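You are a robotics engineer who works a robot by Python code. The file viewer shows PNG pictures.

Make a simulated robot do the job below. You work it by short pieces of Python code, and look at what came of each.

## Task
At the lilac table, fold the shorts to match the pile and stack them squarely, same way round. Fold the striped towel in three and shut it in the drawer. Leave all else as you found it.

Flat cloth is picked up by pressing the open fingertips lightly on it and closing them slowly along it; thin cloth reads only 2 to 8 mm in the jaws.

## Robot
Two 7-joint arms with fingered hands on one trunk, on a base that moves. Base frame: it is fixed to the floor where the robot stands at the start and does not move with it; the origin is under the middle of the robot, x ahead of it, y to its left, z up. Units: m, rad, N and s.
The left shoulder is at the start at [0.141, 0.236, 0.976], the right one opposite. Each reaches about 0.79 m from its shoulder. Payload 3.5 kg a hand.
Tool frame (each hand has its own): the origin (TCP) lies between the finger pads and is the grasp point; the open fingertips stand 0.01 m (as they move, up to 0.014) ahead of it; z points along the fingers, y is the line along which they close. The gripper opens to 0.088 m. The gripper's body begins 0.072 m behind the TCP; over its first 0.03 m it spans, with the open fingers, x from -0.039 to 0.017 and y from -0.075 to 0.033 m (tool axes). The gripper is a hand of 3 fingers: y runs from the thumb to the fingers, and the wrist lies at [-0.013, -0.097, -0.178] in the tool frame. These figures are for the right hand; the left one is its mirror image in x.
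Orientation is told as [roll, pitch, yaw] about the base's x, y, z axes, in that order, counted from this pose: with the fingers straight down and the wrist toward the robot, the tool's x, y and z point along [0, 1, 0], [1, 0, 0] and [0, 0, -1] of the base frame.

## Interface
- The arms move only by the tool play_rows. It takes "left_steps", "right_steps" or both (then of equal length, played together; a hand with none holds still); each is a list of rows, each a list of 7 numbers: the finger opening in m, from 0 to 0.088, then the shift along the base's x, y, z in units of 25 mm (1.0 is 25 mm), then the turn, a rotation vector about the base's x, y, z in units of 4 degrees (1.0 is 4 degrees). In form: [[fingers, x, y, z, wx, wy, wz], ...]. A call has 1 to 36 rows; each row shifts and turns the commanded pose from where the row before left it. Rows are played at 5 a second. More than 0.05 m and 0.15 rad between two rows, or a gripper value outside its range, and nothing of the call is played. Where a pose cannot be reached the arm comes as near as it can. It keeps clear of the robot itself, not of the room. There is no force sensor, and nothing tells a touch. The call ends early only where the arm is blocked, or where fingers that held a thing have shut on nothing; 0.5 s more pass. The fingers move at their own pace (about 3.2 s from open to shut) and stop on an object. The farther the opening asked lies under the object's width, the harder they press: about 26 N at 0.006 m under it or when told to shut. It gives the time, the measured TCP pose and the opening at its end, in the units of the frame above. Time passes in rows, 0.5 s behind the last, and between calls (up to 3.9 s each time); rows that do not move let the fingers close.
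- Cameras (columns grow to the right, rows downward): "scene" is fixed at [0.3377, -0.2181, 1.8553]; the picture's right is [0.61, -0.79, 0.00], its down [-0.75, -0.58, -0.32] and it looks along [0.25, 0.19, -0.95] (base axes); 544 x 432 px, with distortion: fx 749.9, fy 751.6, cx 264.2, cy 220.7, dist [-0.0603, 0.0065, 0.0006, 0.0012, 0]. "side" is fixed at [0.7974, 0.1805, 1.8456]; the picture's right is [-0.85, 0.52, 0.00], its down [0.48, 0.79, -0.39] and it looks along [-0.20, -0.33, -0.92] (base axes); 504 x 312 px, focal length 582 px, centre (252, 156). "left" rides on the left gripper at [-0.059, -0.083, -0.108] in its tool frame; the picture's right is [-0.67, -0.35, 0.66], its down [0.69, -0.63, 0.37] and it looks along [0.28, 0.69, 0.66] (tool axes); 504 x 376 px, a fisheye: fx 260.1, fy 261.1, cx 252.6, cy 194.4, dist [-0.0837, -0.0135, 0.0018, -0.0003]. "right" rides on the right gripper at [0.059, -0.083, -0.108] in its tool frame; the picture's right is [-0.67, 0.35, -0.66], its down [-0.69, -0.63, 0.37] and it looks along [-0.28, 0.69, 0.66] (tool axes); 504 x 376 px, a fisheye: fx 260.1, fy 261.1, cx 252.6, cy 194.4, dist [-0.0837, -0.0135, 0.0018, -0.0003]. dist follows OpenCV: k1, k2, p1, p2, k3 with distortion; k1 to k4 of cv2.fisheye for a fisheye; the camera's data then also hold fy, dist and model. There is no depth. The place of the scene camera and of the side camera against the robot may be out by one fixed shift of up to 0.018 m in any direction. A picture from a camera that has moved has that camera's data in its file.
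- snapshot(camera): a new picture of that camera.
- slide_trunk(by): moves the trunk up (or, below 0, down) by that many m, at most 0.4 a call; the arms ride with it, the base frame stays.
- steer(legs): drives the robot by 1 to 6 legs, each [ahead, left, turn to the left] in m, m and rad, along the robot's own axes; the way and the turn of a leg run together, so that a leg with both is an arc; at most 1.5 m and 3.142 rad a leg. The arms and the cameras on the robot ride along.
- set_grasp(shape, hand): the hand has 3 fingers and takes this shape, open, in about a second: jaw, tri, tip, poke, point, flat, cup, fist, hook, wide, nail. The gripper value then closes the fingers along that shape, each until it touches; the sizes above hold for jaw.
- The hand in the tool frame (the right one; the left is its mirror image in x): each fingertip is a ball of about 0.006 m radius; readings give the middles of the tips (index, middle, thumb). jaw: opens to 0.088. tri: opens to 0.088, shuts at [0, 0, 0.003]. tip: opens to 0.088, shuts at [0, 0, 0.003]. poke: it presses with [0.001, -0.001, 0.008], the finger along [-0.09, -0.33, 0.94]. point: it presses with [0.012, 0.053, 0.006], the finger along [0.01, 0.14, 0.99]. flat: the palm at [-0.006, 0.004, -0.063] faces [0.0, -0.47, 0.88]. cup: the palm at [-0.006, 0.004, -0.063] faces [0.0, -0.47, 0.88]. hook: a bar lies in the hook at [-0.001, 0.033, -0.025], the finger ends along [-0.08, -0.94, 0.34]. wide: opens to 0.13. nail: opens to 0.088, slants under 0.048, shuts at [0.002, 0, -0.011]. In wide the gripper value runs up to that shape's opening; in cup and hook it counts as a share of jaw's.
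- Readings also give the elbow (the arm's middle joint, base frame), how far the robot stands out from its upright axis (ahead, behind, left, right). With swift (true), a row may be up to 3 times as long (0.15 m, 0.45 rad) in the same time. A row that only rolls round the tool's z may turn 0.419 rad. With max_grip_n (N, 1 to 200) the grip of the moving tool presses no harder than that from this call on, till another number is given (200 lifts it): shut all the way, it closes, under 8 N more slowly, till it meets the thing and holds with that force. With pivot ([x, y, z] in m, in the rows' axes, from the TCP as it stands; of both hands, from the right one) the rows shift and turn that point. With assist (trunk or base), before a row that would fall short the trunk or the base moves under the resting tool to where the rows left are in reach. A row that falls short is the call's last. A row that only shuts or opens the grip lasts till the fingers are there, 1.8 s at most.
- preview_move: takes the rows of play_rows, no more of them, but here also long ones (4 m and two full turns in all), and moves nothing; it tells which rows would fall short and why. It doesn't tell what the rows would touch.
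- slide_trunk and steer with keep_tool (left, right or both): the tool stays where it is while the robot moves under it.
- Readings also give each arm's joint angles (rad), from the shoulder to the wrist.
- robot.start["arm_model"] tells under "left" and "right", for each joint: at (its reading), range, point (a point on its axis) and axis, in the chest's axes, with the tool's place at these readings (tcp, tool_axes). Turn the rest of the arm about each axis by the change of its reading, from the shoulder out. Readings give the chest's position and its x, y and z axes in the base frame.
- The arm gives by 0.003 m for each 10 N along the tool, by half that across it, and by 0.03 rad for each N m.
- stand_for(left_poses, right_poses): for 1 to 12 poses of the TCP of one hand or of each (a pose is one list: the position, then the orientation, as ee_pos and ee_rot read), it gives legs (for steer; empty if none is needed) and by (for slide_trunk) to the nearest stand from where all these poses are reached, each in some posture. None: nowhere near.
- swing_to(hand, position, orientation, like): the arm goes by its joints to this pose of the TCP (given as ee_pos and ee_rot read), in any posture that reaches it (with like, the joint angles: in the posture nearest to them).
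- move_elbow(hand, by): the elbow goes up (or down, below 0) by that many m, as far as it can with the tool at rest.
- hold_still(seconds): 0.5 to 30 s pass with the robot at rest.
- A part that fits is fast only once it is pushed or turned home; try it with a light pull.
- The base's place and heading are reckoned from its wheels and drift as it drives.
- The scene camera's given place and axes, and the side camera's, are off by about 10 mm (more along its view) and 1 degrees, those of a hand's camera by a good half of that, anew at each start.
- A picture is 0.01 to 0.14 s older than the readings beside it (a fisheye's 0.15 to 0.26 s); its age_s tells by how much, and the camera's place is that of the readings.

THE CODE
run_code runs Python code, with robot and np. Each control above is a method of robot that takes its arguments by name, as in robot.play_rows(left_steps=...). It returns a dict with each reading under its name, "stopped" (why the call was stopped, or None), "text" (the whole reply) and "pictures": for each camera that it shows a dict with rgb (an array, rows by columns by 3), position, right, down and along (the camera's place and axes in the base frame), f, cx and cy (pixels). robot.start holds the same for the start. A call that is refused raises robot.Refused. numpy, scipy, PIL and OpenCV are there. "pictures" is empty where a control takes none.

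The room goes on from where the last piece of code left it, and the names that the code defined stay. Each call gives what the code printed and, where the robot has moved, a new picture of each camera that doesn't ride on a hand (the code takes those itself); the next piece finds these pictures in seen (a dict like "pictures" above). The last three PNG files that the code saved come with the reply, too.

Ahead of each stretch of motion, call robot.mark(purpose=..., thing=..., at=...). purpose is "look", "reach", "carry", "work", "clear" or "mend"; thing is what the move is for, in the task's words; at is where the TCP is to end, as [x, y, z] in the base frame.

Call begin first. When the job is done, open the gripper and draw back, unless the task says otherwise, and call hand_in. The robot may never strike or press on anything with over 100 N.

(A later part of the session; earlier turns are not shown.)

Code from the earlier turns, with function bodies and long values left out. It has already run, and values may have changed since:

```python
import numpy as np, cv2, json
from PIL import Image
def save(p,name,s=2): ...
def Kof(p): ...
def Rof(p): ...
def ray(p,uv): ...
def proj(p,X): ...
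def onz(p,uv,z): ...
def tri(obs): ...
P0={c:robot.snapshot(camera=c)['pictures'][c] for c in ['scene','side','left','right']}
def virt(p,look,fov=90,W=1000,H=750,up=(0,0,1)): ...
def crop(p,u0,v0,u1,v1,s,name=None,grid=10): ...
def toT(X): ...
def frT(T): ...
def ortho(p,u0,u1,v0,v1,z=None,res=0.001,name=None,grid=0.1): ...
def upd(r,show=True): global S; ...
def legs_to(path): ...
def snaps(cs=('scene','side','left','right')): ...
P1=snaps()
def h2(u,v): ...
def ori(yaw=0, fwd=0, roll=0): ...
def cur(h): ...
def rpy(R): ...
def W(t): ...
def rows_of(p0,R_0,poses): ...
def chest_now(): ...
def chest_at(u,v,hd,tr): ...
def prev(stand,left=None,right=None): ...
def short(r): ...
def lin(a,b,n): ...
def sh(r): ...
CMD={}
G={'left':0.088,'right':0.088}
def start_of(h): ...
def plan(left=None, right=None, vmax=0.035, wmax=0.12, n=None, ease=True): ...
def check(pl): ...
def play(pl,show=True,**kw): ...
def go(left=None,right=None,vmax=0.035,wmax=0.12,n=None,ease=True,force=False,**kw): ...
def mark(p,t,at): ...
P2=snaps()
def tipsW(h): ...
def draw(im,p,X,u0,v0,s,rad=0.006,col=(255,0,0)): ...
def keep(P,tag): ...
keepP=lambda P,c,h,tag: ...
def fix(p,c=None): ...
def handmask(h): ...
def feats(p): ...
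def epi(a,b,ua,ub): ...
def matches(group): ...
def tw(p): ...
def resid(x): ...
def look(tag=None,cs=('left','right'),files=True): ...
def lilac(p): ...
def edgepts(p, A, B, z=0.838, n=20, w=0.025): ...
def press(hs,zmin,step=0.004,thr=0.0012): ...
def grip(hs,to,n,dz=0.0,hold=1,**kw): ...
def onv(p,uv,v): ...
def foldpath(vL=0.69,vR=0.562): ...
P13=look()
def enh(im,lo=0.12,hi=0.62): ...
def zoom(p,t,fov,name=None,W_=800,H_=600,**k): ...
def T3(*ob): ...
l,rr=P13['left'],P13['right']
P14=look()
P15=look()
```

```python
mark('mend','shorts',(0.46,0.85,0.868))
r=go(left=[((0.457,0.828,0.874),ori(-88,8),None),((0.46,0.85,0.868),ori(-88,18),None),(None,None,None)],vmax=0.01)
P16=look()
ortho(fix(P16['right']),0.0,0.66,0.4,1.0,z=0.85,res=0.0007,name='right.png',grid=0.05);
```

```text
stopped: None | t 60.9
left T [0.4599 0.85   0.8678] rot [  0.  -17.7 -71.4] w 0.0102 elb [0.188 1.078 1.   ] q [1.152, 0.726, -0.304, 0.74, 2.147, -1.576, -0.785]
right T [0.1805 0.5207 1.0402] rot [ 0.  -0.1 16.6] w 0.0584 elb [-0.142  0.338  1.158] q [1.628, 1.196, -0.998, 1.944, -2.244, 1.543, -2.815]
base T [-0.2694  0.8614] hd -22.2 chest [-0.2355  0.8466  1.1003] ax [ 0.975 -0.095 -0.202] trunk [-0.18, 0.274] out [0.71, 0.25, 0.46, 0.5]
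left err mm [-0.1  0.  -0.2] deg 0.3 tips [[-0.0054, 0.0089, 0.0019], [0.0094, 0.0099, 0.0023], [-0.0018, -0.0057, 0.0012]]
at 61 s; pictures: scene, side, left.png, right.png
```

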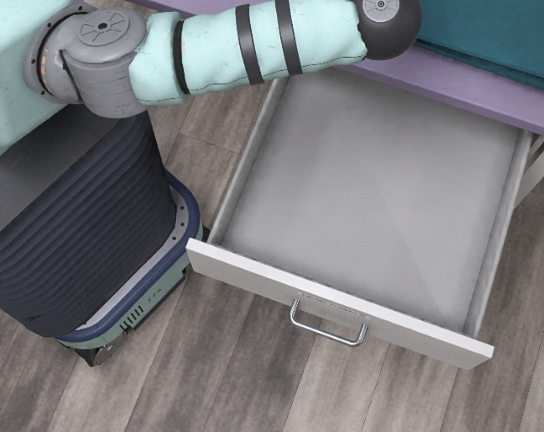

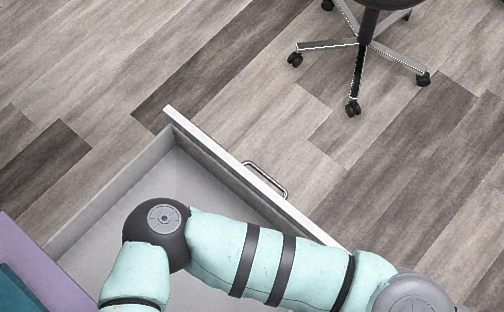

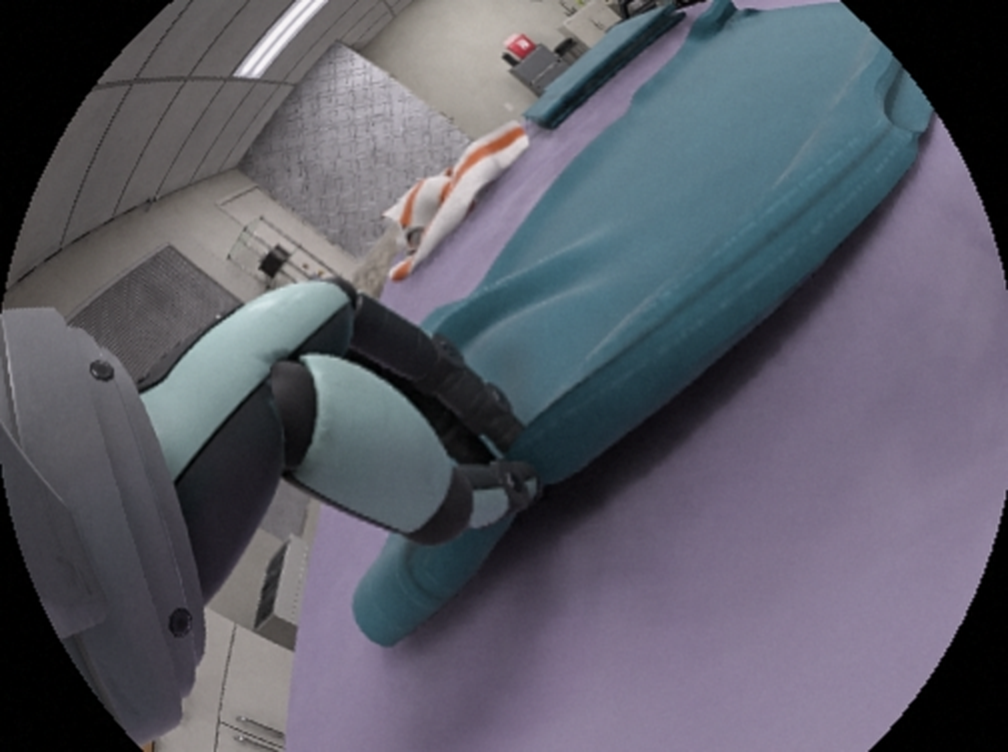

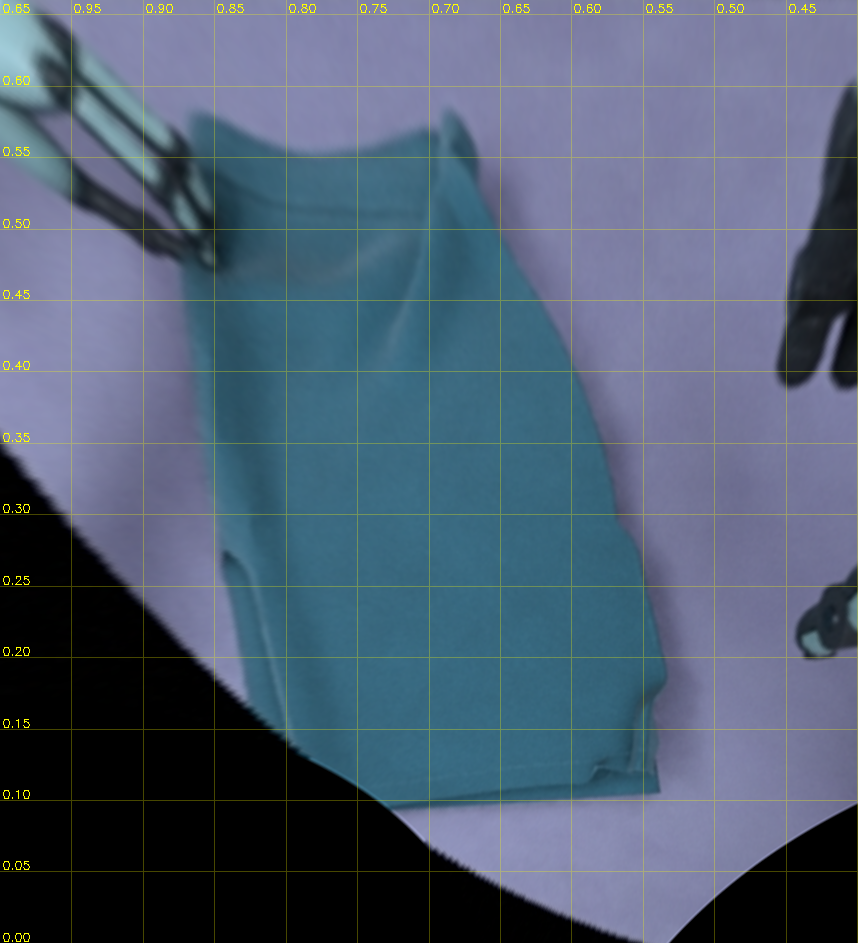

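```python
mark('mend','shorts',(0.50,0.70,0.94))
r=grip(['left'],0.04,5,dz=-0.006,hold=1,show=False)
r=go(left=[((0.46,0.85,0.92),ori(-85,10),0.045),((0.49,0.76,0.955),ori(-45,10),0.05),((0.51,0.69,0.935),ori(-15,15),0.05),(None,None,None)],
     right=[((0.165,0.525,1.02),ori(2),0.055),((0.145,0.53,0.975),ori(6),0.05),((0.13,0.535,0.935),ori(10),0.05),(None,None,None)])
P17=look()
```

```text
stopped: None | t 66.9
left T [0.5103 0.6892 0.9347] rot [  0.3 -14.7   1.5] w 0.0488 elb [0.19  0.957 1.05 ] q [1.484, 0.457, -0.766, 0.846, 0.813, -1.246, 1.152]
right T [0.1301 0.5348 0.9354] rot [-0.2  0.  26.5] w 0.0505 elb [-0.183  0.318  1.11 ] q [1.347, 1.278, -1.019, 2.19, -2.328, 1.285, -2.744]
base T [-0.2694  0.8614] hd -22.2 chest [-0.2358  0.8459  1.1003] ax [ 0.975 -0.095 -0.202] trunk [-0.18, 0.274] out [0.83, 0.25, 0.34, 0.53]
left err mm [ 0.5 -0.6 -0.3] deg 0.39 tips [[-0.0053, 0.0304, 0.003], [0.009, 0.0314, 0.0025], [-0.0001, -0.0309, 0.0025]]
right err mm [ 0.2 -0.1  0.4] deg 0.24 tips [[0.005, 0.0305, 0.003], [-0.0085, 0.0303, 0.0032], [0.0, -0.0325, 0.003]]
at 67 s; pictures: scene, side, left.png, right.png
```

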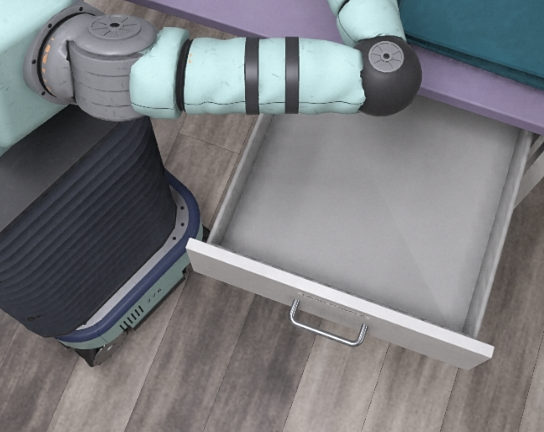

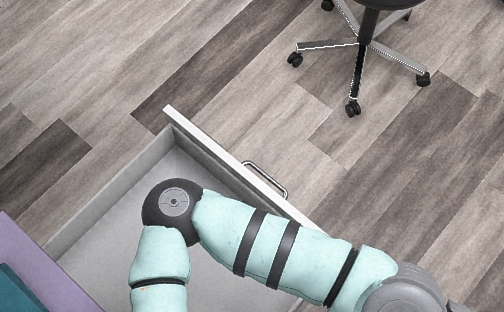

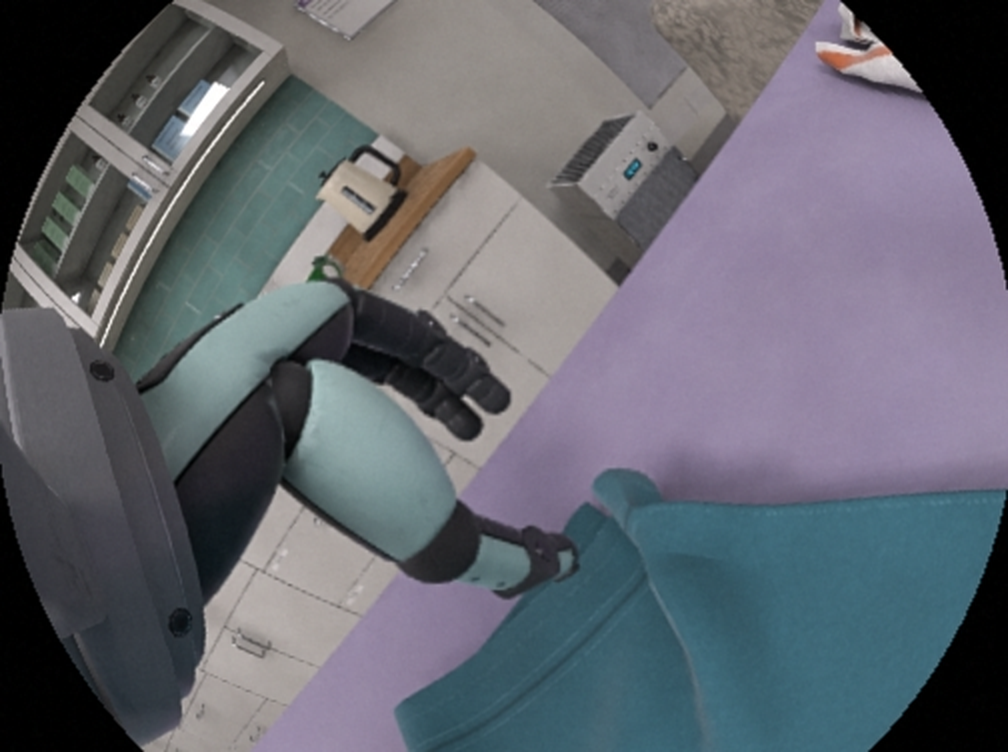

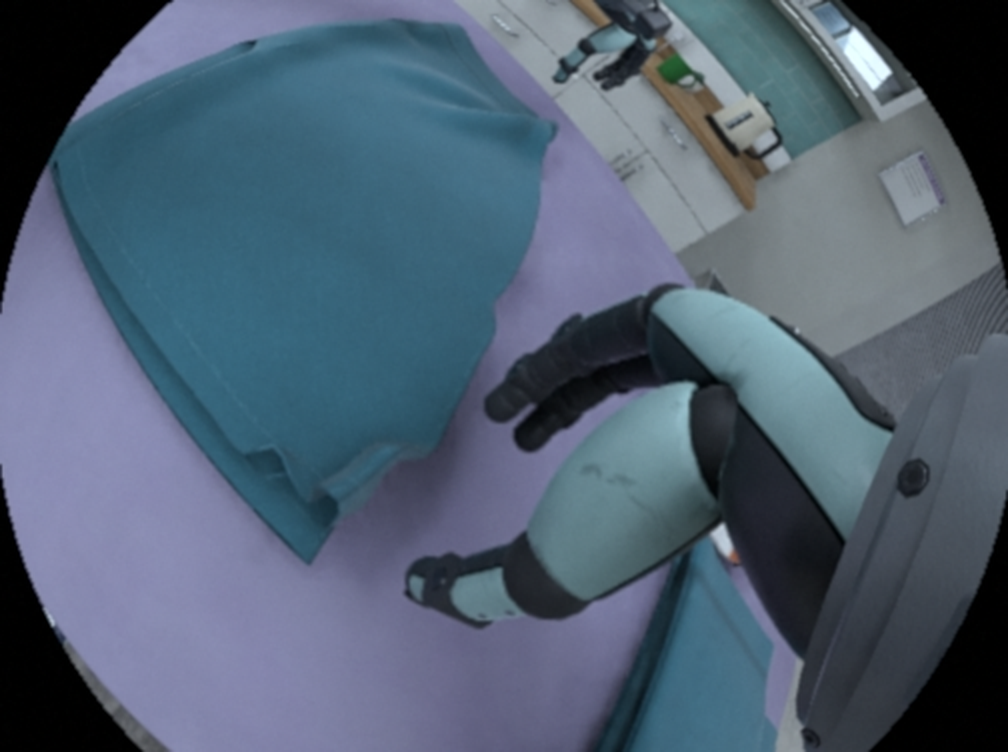

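```python
zoom(P17['left'],(0.53,0.68,0.86),45,'a.png')
zoom(P17['right'],(0.135,0.555,0.855),45,'b.png')
ortho(fix(P17['right']),0.0,0.66,0.4,1.0,z=0.85,res=0.0007,name='c.png',grid=0.05);
print('waist tip',T3((P17['left'],(604,472)),(P17['right'],(556,125))))
print('lower hem corner',toT(onz(fix(P17['right']),[h2(309,563)],0.844)))
print('lower waist corner',toT(onz(fix(P17['left']),[h2(586,503)],0.845)))
```

```text
waist tip (array([0.5596, 0.6775, 0.8628]), [0.0001, 0.0001])
lower hem corner [[0.1057 0.5379 0.844 ]]
lower waist corner [[0.5756 0.6966 0.845 ]]
at 67 s; pictures: a.png, b.png, c.png
```

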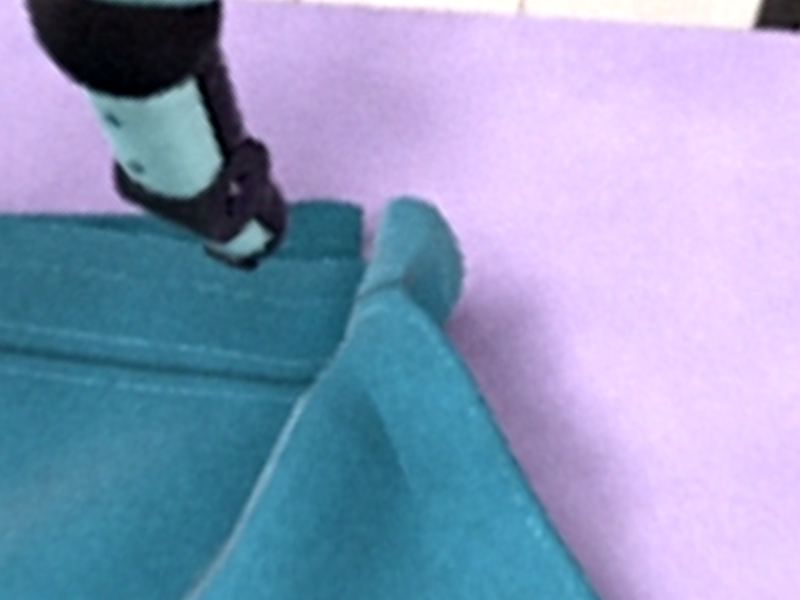

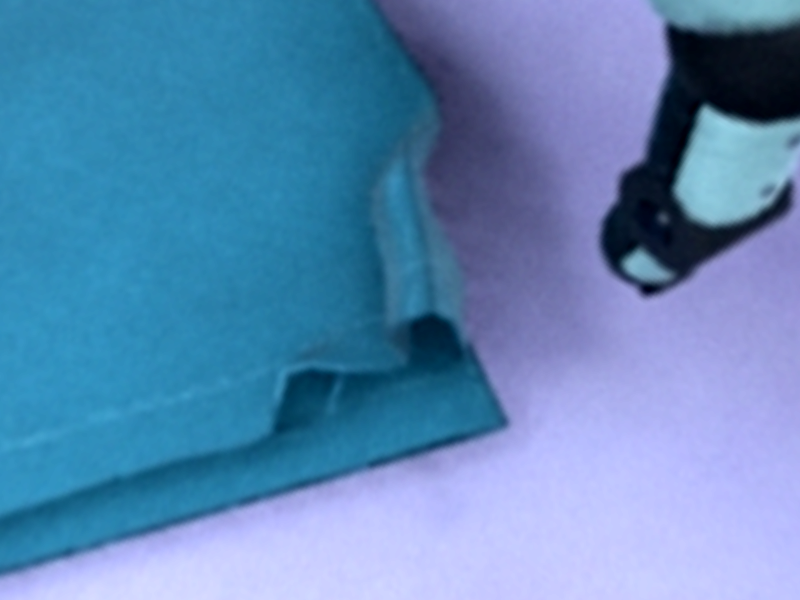

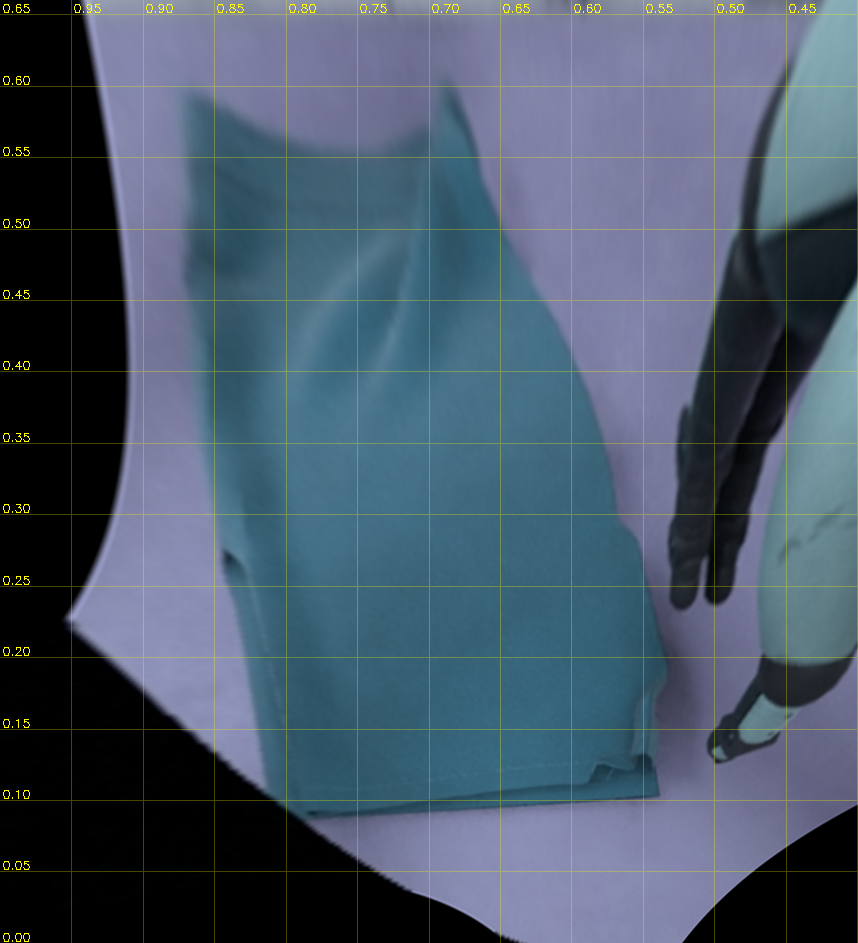

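```python
ims=[]
for p in (P1['right'],P2['right'],P13['right'],P17['right']):
    ims.append(ortho(fix(p),0.0,0.42,-0.04,0.42,z=0.87,res=0.0009,grid=0.05))
Image.fromarray(enh(np.vstack([np.hstack(ims[:2]),np.hstack(ims[2:])]),0.1,0.8)).save('a.png')
ims=[ortho(fix(p),0.0,0.42,-0.04,0.42,z=0.87,res=0.0009,grid=0.05) for p in (P0['left1'],P0['right1'],P0['scene'],seen['side'])]
Image.fromarray(enh(np.vstack([np.hstack(ims[:2]),np.hstack(ims[2:])]),0.1,0.8)).save('b.png')
print('waist outer',T3((P1['right'],(623,636)),(P2['right'],(700,625)),(P13['right'],(674,632))))
Image.fromarray(np.vstack([zoom(P16['left'],(0.22,0.3,0.86),36,W_=1000,H_=400),zoom(P17['right'],(0.22,0.33,0.86),60,W_=1000,H_=450)])).save('c.png')
```

```text
waist outer (array([0.3219, 0.1465, 0.8641]), [0.0002, 0.0011, 0.0013])
at 67 s; pictures: a.png, b.png, c.png
```

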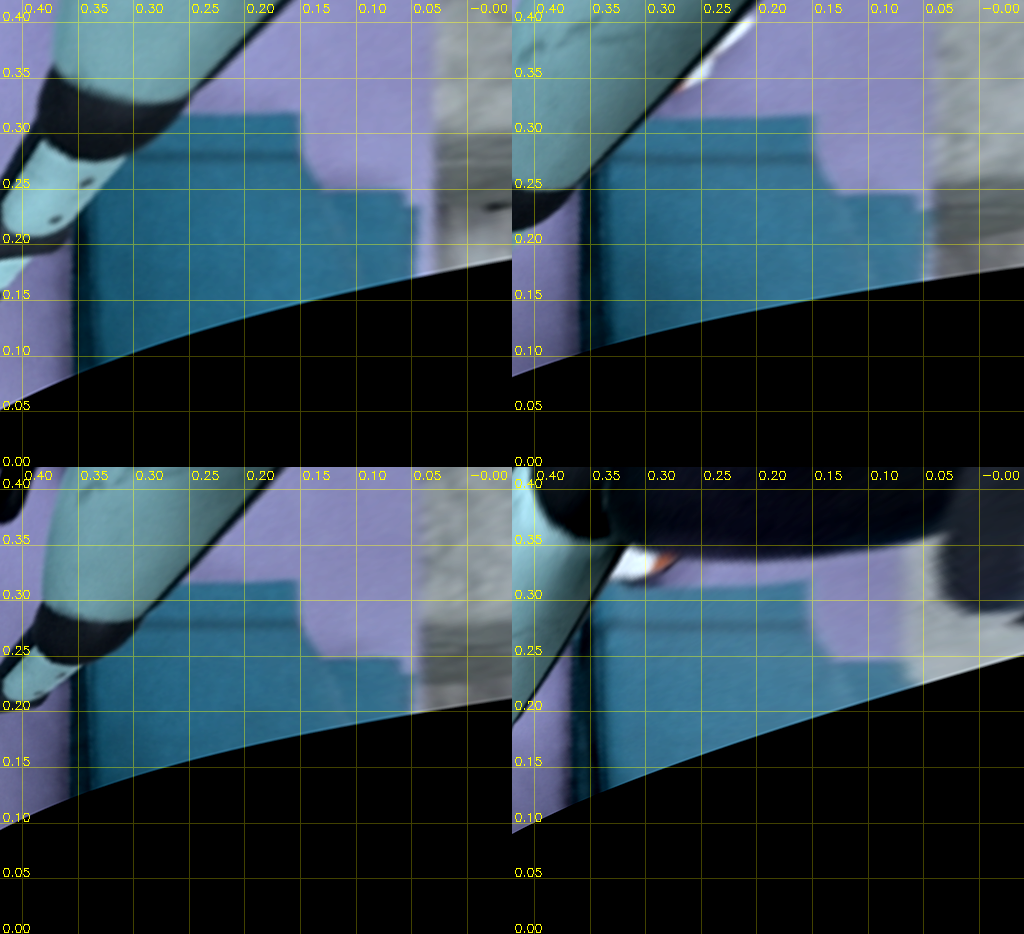

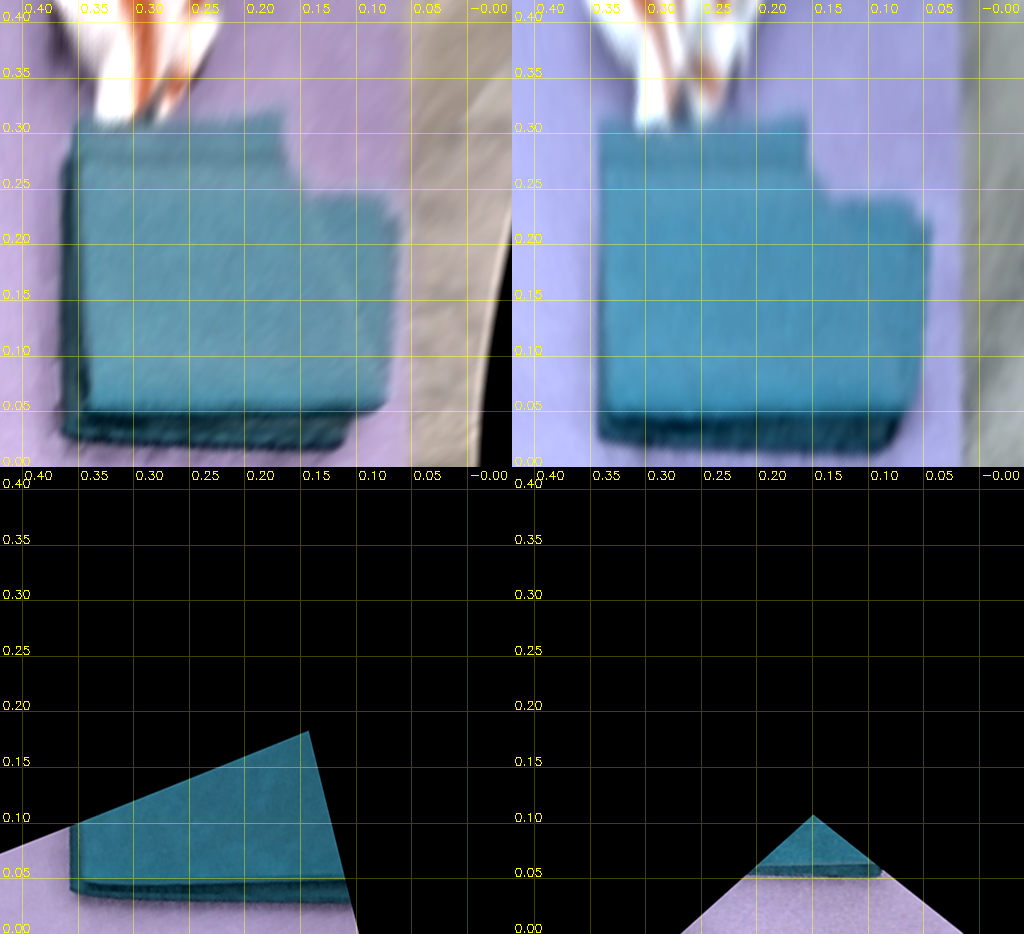

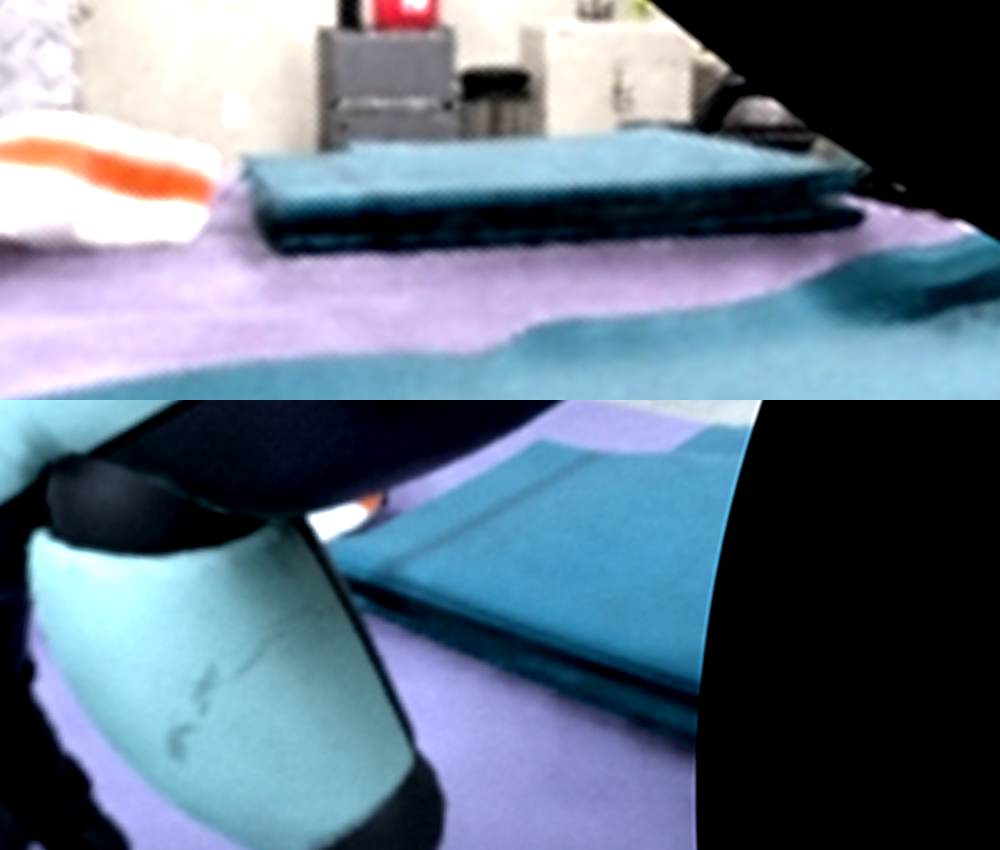

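```python
def Dpath(yl=-10,yr=-8,rl=-20,rr=-10,fw=35):
    Lw=[((0.29,0.805,0.95),ori(4)),((0.29,0.805,0.855),ori(4)),((0.28,0.79,1.14),ori(0,15,-5)),((0.27,0.55,1.15),ori(yl/2,fw*.8,rl/2)),((0.32,0.305,1.13),ori(yl,fw,rl)),((0.2,0.305,0.99),ori(yl/2,fw,rl*.7)),((0.085,0.305,0.885),ori(0,fw,rl*.5))]
    Rw=[((0.31,0.605,0.95),ori(4)),((0.31,0.605,0.855),ori(4)),((0.29,0.59,1.14),ori(0,15,-3)),((0.27,0.35,1.15),ori(yr/2,fw*.8,rr/2)),((0.32,0.105,1.13),ori(yr,fw,rr)),((0.2,0.105,0.99),ori(yr/2,fw,rr*.7)),((0.085,0.105,0.885),ori(0,fw,0))]
    return Lw,Rw
for st in [(-0.26,0.735,-25,0.1),(-0.26,0.735,-32,0.1),(-0.26,0.735,-38,0.1)]:
    for a in [dict(),dict(yl=-20,yr=-15,rl=-25,rr=-15,fw=45)]:
        print(st,a,sh(prev(st,*Dpath(**a))))
```

```text
(-0.26, 0.735, -25, 0.1) {} {'left': "row 7 (row 7: the arm would meet the robot's body; short by 0.136 m and 0.122 rad; no clear pos", 'right': 'row 6 (row 6: joint 7 at its end (1 is at the shoulder); short by 0.183 m and 0.122 rad; anothe'}
(-0.26, 0.735, -25, 0.1) {'yl': -20, 'yr': -15, 'rl': -25, 'rr': -15, 'fw': 45} {'left': "row 7 (row 7: the arm would meet the robot's body; short by 0.096 m and 0.157 rad; no clear pos"}
(-0.26, 0.735, -32, 0.1) {} {'left': "row 7 (row 7: the arm would meet the robot's body; short by 0.039 m and 0.035 rad; no clear pos", 'right': 'row 5, 6 (row 5: joint 7 at its end (1 is at the shoulder); short by 0.037 m and 0.017 rad; ano'}
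(-0.26, 0.735, -32, 0.1) {'yl': -20, 'yr': -15, 'rl': -25, 'rr': -15, 'fw': 45} {'left': "row 7 (row 7: the arm would meet the robot's body; short by 0.03 m and 0.052 rad; no clear post"}
(-0.26, 0.735, -38, 0.1) {} {'left': 'row 4, 5, 6, 7 (row 4: joint 2 at its end (1 is at the shoulder); short by 0.006 m and 0.0 rad;', 'right': 'row 5, 6 (row 5: joint 7 at its end (1 is at the shoulder); short by 0.07 m and 0.052 rad; anot'}
(-0.26, 0.735, -38, 0.1) {'yl': -20, 'yr': -15, 'rl': -25, 'rr': -15, 'fw': 45} {'left': 'row 5, 6, 7 (row 5: joint 2 at its end (1 is at the shoulder); short by 0.226 m and 0.349 rad; '}
at 67 s; pictures: scene, side
```

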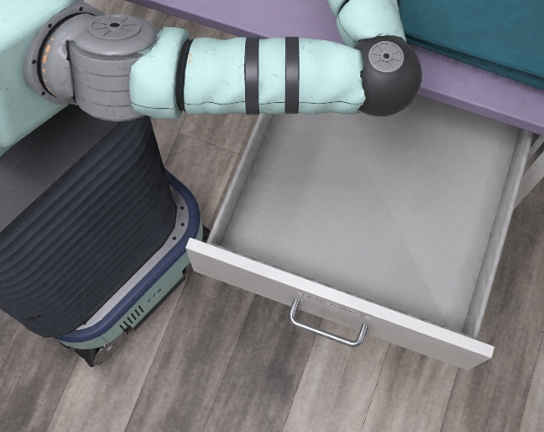

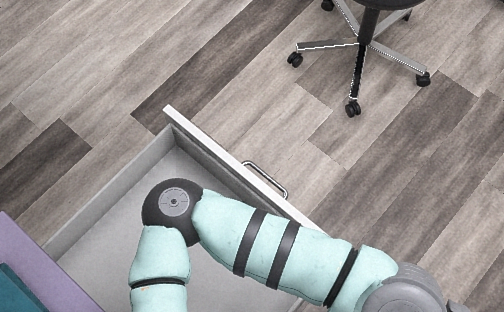

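```python
def Dpath(yl=-20,yr=-15,rl=-25,rr=-15,fw=45,fl=20,fr=35,yl2=-15,yr2=-5,rl2=-20,fwl=30):
    Lw=[((0.29,0.805,0.95),ori(4)),((0.29,0.805,0.855),ori(4)),((0.28,0.79,1.14),ori(0,15,-5)),((0.27,0.55,1.15),ori(yl/2,fwl*.8,rl/2)),((0.32,0.305,1.13),ori(yl,fwl,rl)),((0.2,0.305,0.99),ori((yl+yl2)/2,(fwl+fl)/2,(rl+rl2)/2)),((0.085,0.305,0.885),ori(yl2,fl,rl2))]
    Rw=[((0.31,0.605,0.95),ori(4)),((0.31,0.605,0.855),ori(4)),((0.29,0.59,1.14),ori(-3,25,-3)),((0.27,0.35,1.15),ori(yr*.7,fw*.8,rr/2)),((0.32,0.105,1.13),ori(yr,fw,rr)),((0.2,0.105,0.99),ori((yr+yr2)/2,(fw+fr)/2,rr*.7)),((0.085,0.105,0.885),ori(yr2,fr,0))]
    return Lw,Rw
for st in [(-0.26,0.735,-30,0.1),(-0.26,0.735,-35,0.1),(-0.26,0.735,-40,0.1),(-0.26,0.735,-35,0.06)]:
    for a in [dict(),dict(fl=10,fwl=20,yl2=-20),dict(fl=25,yl2=-25,rl2=-28)]:
        print(st,a,sh(prev(st,*Dpath(**a))))
```

```text
(-0.26, 0.735, -30, 0.1) {} OK
(-0.26, 0.735, -30, 0.1) {'fl': 10, 'fwl': 20, 'yl2': -20} OK
(-0.26, 0.735, -30, 0.1) {'fl': 25, 'yl2': -25, 'rl2': -28} OK
(-0.26, 0.735, -35, 0.1) {} OK
(-0.26, 0.735, -35, 0.1) {'fl': 10, 'fwl': 20, 'yl2': -20} OK
(-0.26, 0.735, -35, 0.1) {'fl': 25, 'yl2': -25, 'rl2': -28} OK
(-0.26, 0.735, -40, 0.1) {} {'left': 'row 5, 6, 7 (row 5: joint 2 at its end (1 is at the shoulder); short by 0.199 m and 0.279 rad; '}
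(-0.26, 0.735, -40, 0.1) {'fl': 10, 'fwl': 20, 'yl2': -20} {'left': 'row 5, 6, 7 (row 5: joint 2 at its end (1 is at the shoulder); short by 0.202 m and 0.262 rad; '}
(-0.26, 0.735, -40, 0.1) {'fl': 25, 'yl2': -25, 'rl2': -28} {'left': 'row 5, 6, 7 (row 5: joint 2 at its end (1 is at the shoulder); short by 0.199 m and 0.279 rad; '}
(-0.26, 0.735, -35, 0.06) {} {'left': 'row 5, 6, 7 (row 5: joint 2 at its end (1 is at the shoulder); short by 0.245 m and 0.349 rad; '}
(-0.26, 0.735, -35, 0.06) {'fl': 10, 'fwl': 20, 'yl2': -20} {'left': 'row 5, 6, 7 (row 5: joint 2 at its end (1 is at the shoulder); short by 0.25 m and 0.332 rad; t'}
(-0.26, 0.735, -35, 0.06) {'fl': 25, 'yl2': -25, 'rl2': -28} {'left': 'row 5, 6, 7 (row 5: joint 2 at its end (1 is at the shoulder); short by 0.245 m and 0.349 rad; '}
at 67 s; pictures: scene, side
```

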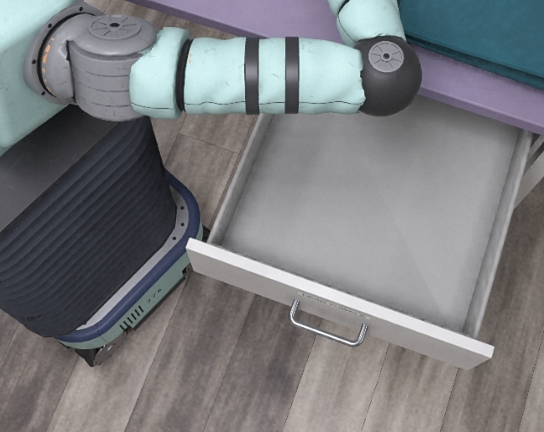

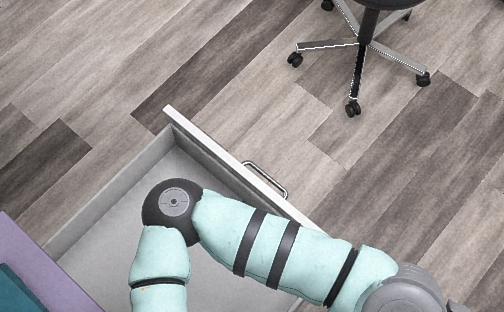

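```python
mark('reach','shorts',(0.29,0.805,0.92))
L=legs_to([(-0.264,0.74,-32)]); print(L)
r=upd(robot.steer(legs=L,keep_tool='both')); CMD.clear()
r=go(left=[((0.40,0.77,0.95),ori(-5,7),0.06),((0.29,0.805,0.915),ori(4),0.066),(None,None,None)],right=[((0.22,0.56,0.945),ori(6),0.06),((0.308,0.605,0.915),ori(4),0.066),(None,None,None)])
P18=look()
a=ortho(fix(P18['left']),0.15,0.62,0.5,0.95,z=0.85,res=0.0008,grid=0.05); b=ortho(fix(P18['right']),0.15,0.62,0.5,0.95,z=0.85,res=0.0008,grid=0.05)
Image.fromarray(np.hstack([a,b])).save('c.png')
```

```text
[[0.060226298599531616, -0.1056918323191531, -0.17078070480712673]]
stopped: None | t 70.1
left T [0.5079 0.6911 0.9344] rot [  0.1 -14.8   1.2] w 0.0488 elb [0.22  0.978 1.032] q [1.044, 1.093, -0.59, 1.534, 1.019, -1.384, 1.288]
right T [0.1278 0.5376 0.9351] rot [-0.2  0.2 26.2] w 0.0505 elb [-0.115  0.263  1.1  ] q [1.604, 0.728, -1.187, 2.105, -2.569, 1.518, -2.541]
base T [-0.2655  0.7376] hd -32.2 chest [-0.2344  0.7236  1.1   ] ax [ 0.943 -0.263 -0.202] trunk [-0.18, 0.275] out [0.73, 0.25, 0.53, 0.38]
stopped: None | t 73.1
left T [0.2899 0.803  0.9154] rot [ 0.   0.1 20.6] w 0.0663 elb [0.163 1.095 1.11 ] q [0.754, 1.593, -0.538, 2.389, 1.573, -1.923, 2.292]
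right T [0.3073 0.603  0.9146] rot [-0.3  0.  20.8] w 0.0657 elb [-0.019  0.408  1.117] q [1.84, 0.194, -1.372, 1.147, -2.309, 1.192, -2.628]
base T [-0.2655  0.7377] hd -32.2 chest [-0.2341  0.7242  1.099 ] ax [ 0.943 -0.263 -0.203] trunk [-0.18, 0.275] out [0.62, 0.25, 0.6, 0.31]
left err mm [ 0.5 -2.   0.4] deg 0.12 tips [[-0.006, 0.0388, 0.0029], [0.0093, 0.0394, 0.0039], [0.0002, -0.04, 0.0026]]
right err mm [-0.1 -2.1 -0.4] deg 0.35 tips [[0.0045, 0.0378, 0.0033], [-0.009, 0.0391, 0.0032], [0.0005, -0.0398, 0.0032]]
at 73 s; pictures: scene, side, left.png, right.png, c.png
```

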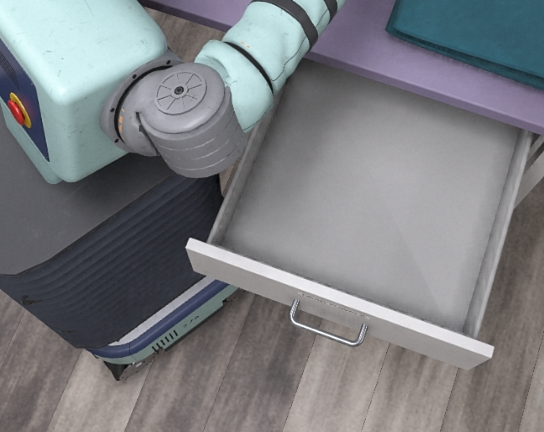

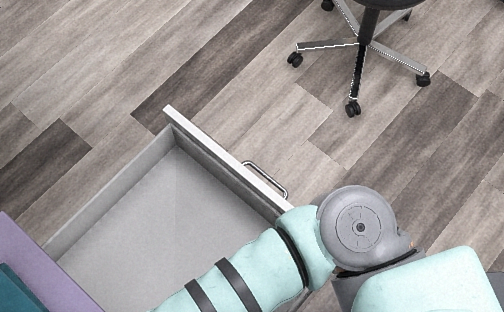

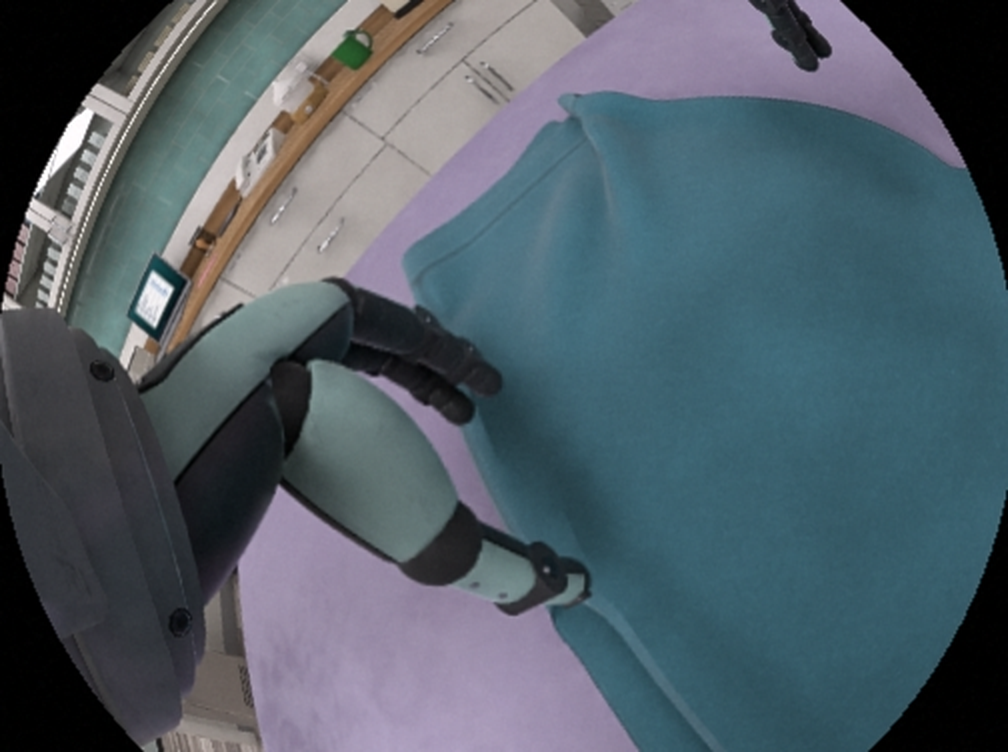

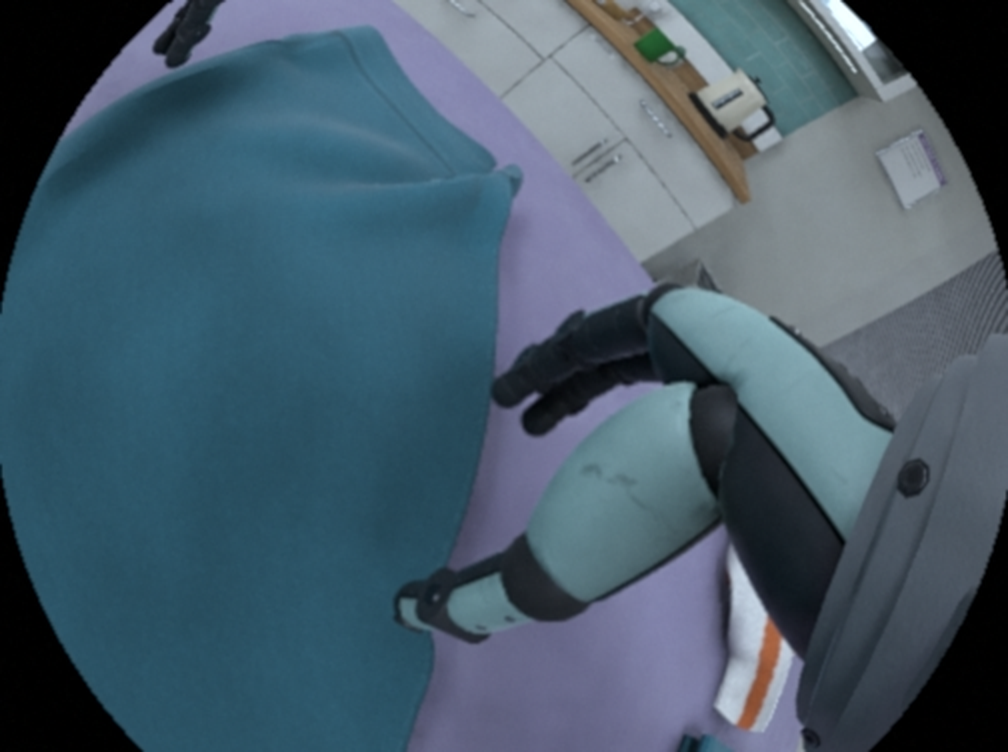

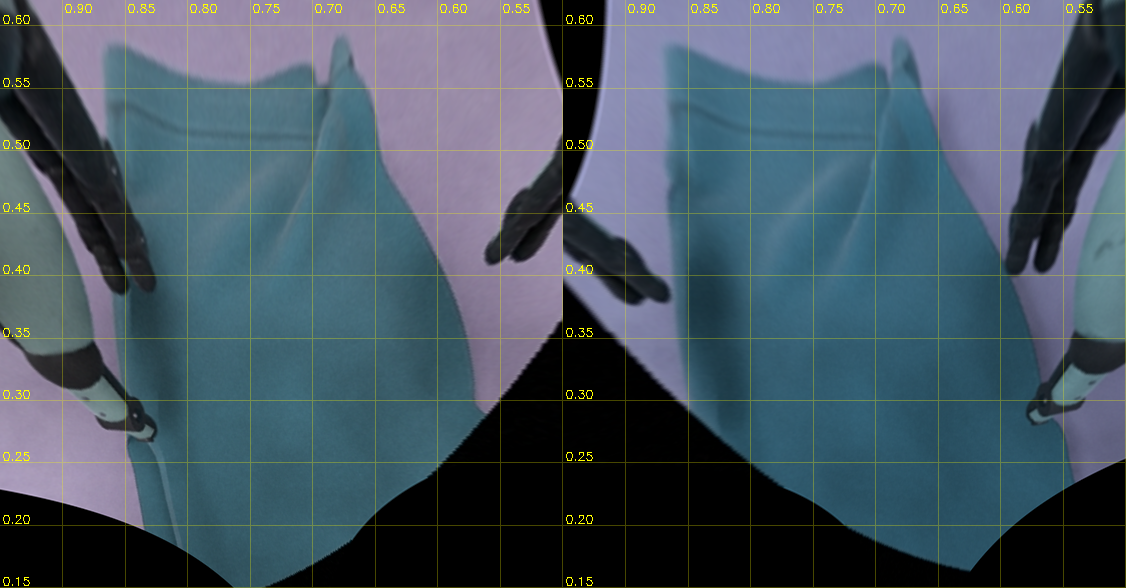

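```python
def Dw(vl=0.302,vr=0.115,ul=0.292,ur=0.307):
    Lw=[((ul,0.808,0.93),ori(3),None),((0.285,0.79,1.08),ori(0,8,-3),None),((0.275,0.66,1.15),ori(-5,15,-8),None),((0.28,0.43,1.15),ori(-14,25,-18),None),((0.325,vl,1.135),ori(-20,28,-24),None)]
    Rw=[((ur,0.622,0.93),ori(3,3),None),((0.295,0.604,1.08),ori(-2,20,-2),None),((0.28,0.474,1.15),ori(-6,30,-5),None),((0.28,0.244,1.15),ori(-12,40,-10),None),((0.325,vr,1.135),ori(-15,45,-14),None)]
    Ld=[((0.29,vl,1.085),ori(-19,27,-23),None),((0.19,vl,0.985),ori(-15,24,-21),None),((0.11,vl,0.905),ori(-12,22,-19),None),((0.088,vl,0.885),ori(-10,22,-18),None)]
    Rd=[((0.29,vr,1.085),ori(-14,44,-12),None),((0.19,vr,0.985),ori(-9,38,-7),None),((0.11,vr,0.905),ori(-5,33,-2),None),((0.088,vr,0.885),ori(-3,32,0),None)]
    return Lw,Rw,Ld,Rd
Lw,Rw,Ld,Rd=Dw()
print(sh(prev(None,[((0.292,0.808,0.855),ori(4))]+[w[:2] for w in Lw+Ld],[((0.307,0.622,0.855),ori(4))]+[w[:2] for w in Rw+Rd])))
mark('reach','shorts',(0.292,0.808,0.854))
r=go(left=[((0.292,0.81,0.875),None,None),((0.292,0.81,0.854),None,None),(None,None,None)],right=[((0.307,0.624,0.875),None,None),((0.307,0.624,0.854),None,None),(None,None,None)],vmax=0.015)
P19=look()
```

```text
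OK
stopped: None | t 74.9
left T [0.2917 0.8078 0.8547] rot [ 0.   0.1 20.7] w 0.0663 elb [0.161 1.097 1.074] q [0.621, 1.504, -0.604, 2.353, 1.321, -1.834, 2.272]
right T [0.3062 0.6219 0.8544] rot [-0.3 -0.1 20.8] w 0.0657 elb [-0.016  0.427  1.082] q [1.756, 0.101, -1.433, 1.08, -2.379, 1.105, -2.541]
base T [-0.2655  0.7377] hd -32.2 chest [-0.2349  0.7245  1.0991] ax [ 0.943 -0.263 -0.202] trunk [-0.18, 0.275] out [0.6, 0.25, 0.59, 0.31]
left err mm [ 0.4 -2.2  0.7] deg 0.14 tips [[-0.0051, 0.0392, 0.004], [0.0093, 0.0394, 0.0039], [0.0002, -0.04, 0.0026]]
right err mm [-0.1 -2.2  0.4] deg 0.37 tips [[0.0045, 0.0378, 0.0033], [-0.009, 0.0391, 0.0032], [0.0005, -0.0398, 0.0032]]
at 75 s; pictures: scene, side, left.png, right.png
```

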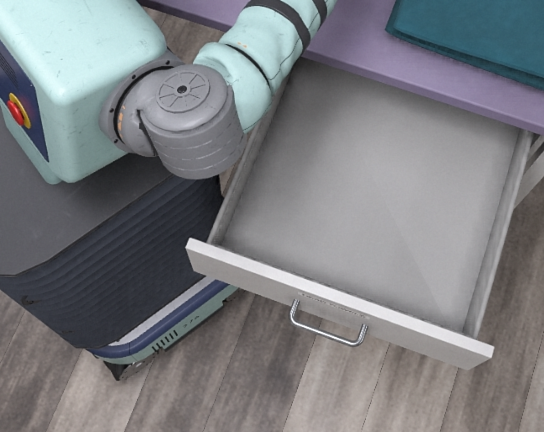

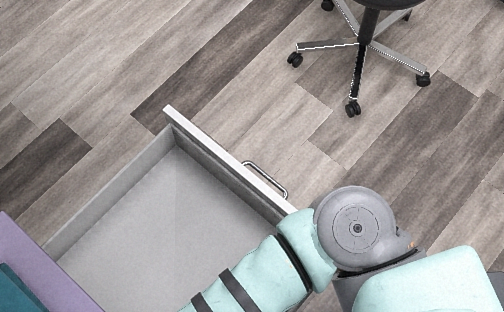

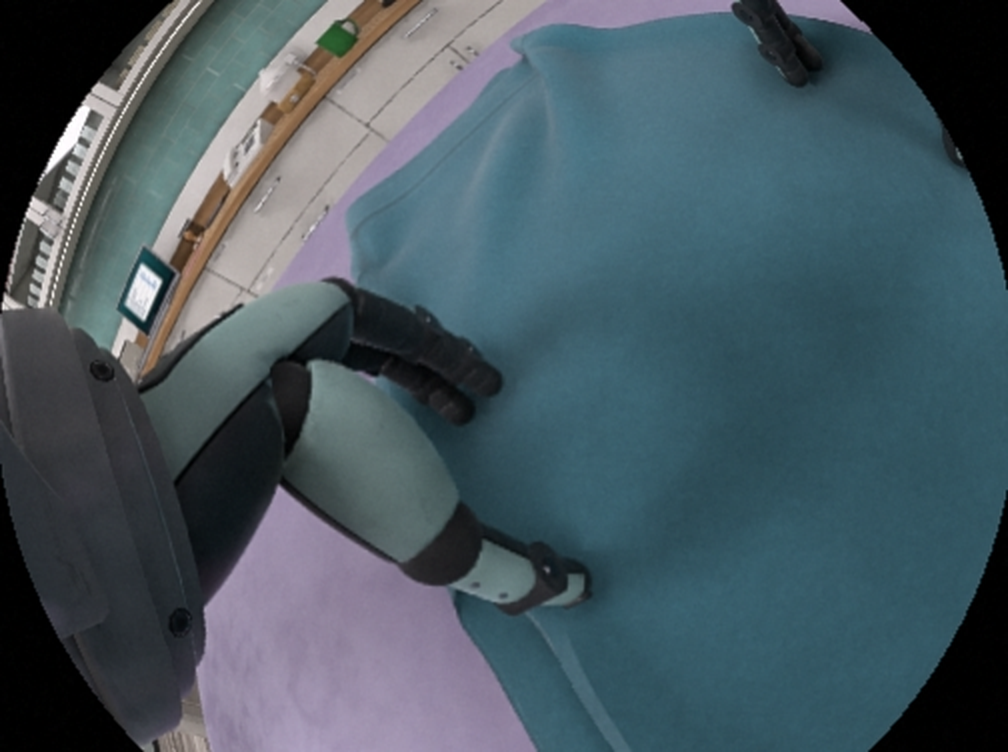

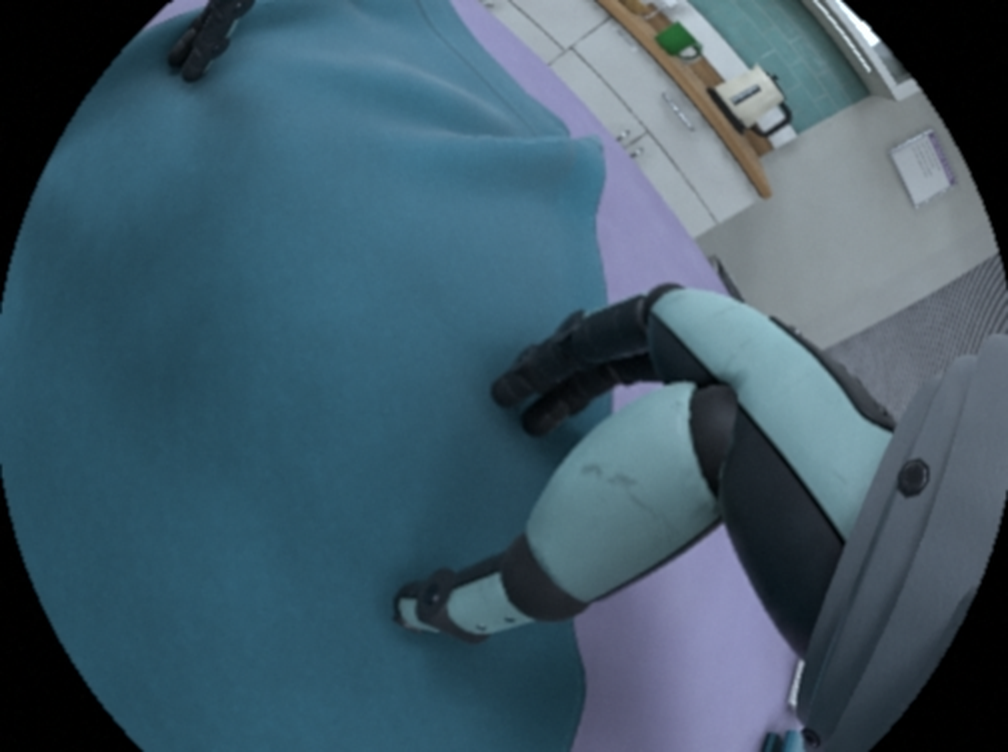

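```python
mark('work','shorts',(0.292,0.808,0.852))
def pinch(hs,dz,to=0.002,n=12,**kw):
    pl={}
    for h in hs:
        p,R=start_of(h); g=np.r_[[G[h]],np.linspace(G[h],to,n+1)[1:],[to]]
        poses=[(p+np.array([0,0,dz]),R,g[i]) for i in range(len(g))]; pl[h]=(rows_of(p,R,poses),poses)
    return play(pl,**kw)
r=pinch(['left','right'],-0.003,max_grip_n=12)
P20=look()
```

```text
stopped: None | t 79.4
left T [0.2916 0.8072 0.8532] rot [ 0.   0.  20.6] w 0.0145 elb [0.161 1.097 1.072] q [0.62, 1.497, -0.607, 2.351, 1.312, -1.834, 2.272]
right T [0.3066 0.6218 0.8532] rot [-0.3 -0.2 20.8] w 0.0142 elb [-0.015  0.428  1.081] q [1.754, 0.098, -1.435, 1.075, -2.379, 1.1, -2.541]
base T [-0.2655  0.7377] hd -32.2 chest [-0.2354  0.7246  1.0992] ax [ 0.944 -0.263 -0.202] trunk [-0.18, 0.275] out [0.59, 0.25, 0.59, 0.31]
left err mm [ 0.4 -2.8  2.2] deg 0.03 tips [[-0.0054, 0.0116, 0.0021], [0.0097, 0.013, 0.0025], [-0.001, -0.0079, 0.0021]]
right err mm [ 0.3 -2.2  2.2] deg 0.39 tips [[0.0046, 0.0107, 0.0022], [-0.0089, 0.0119, 0.0023], [0.001, -0.0081, 0.0018]]
at 79 s; pictures: scene, side, left.png, right.png
```

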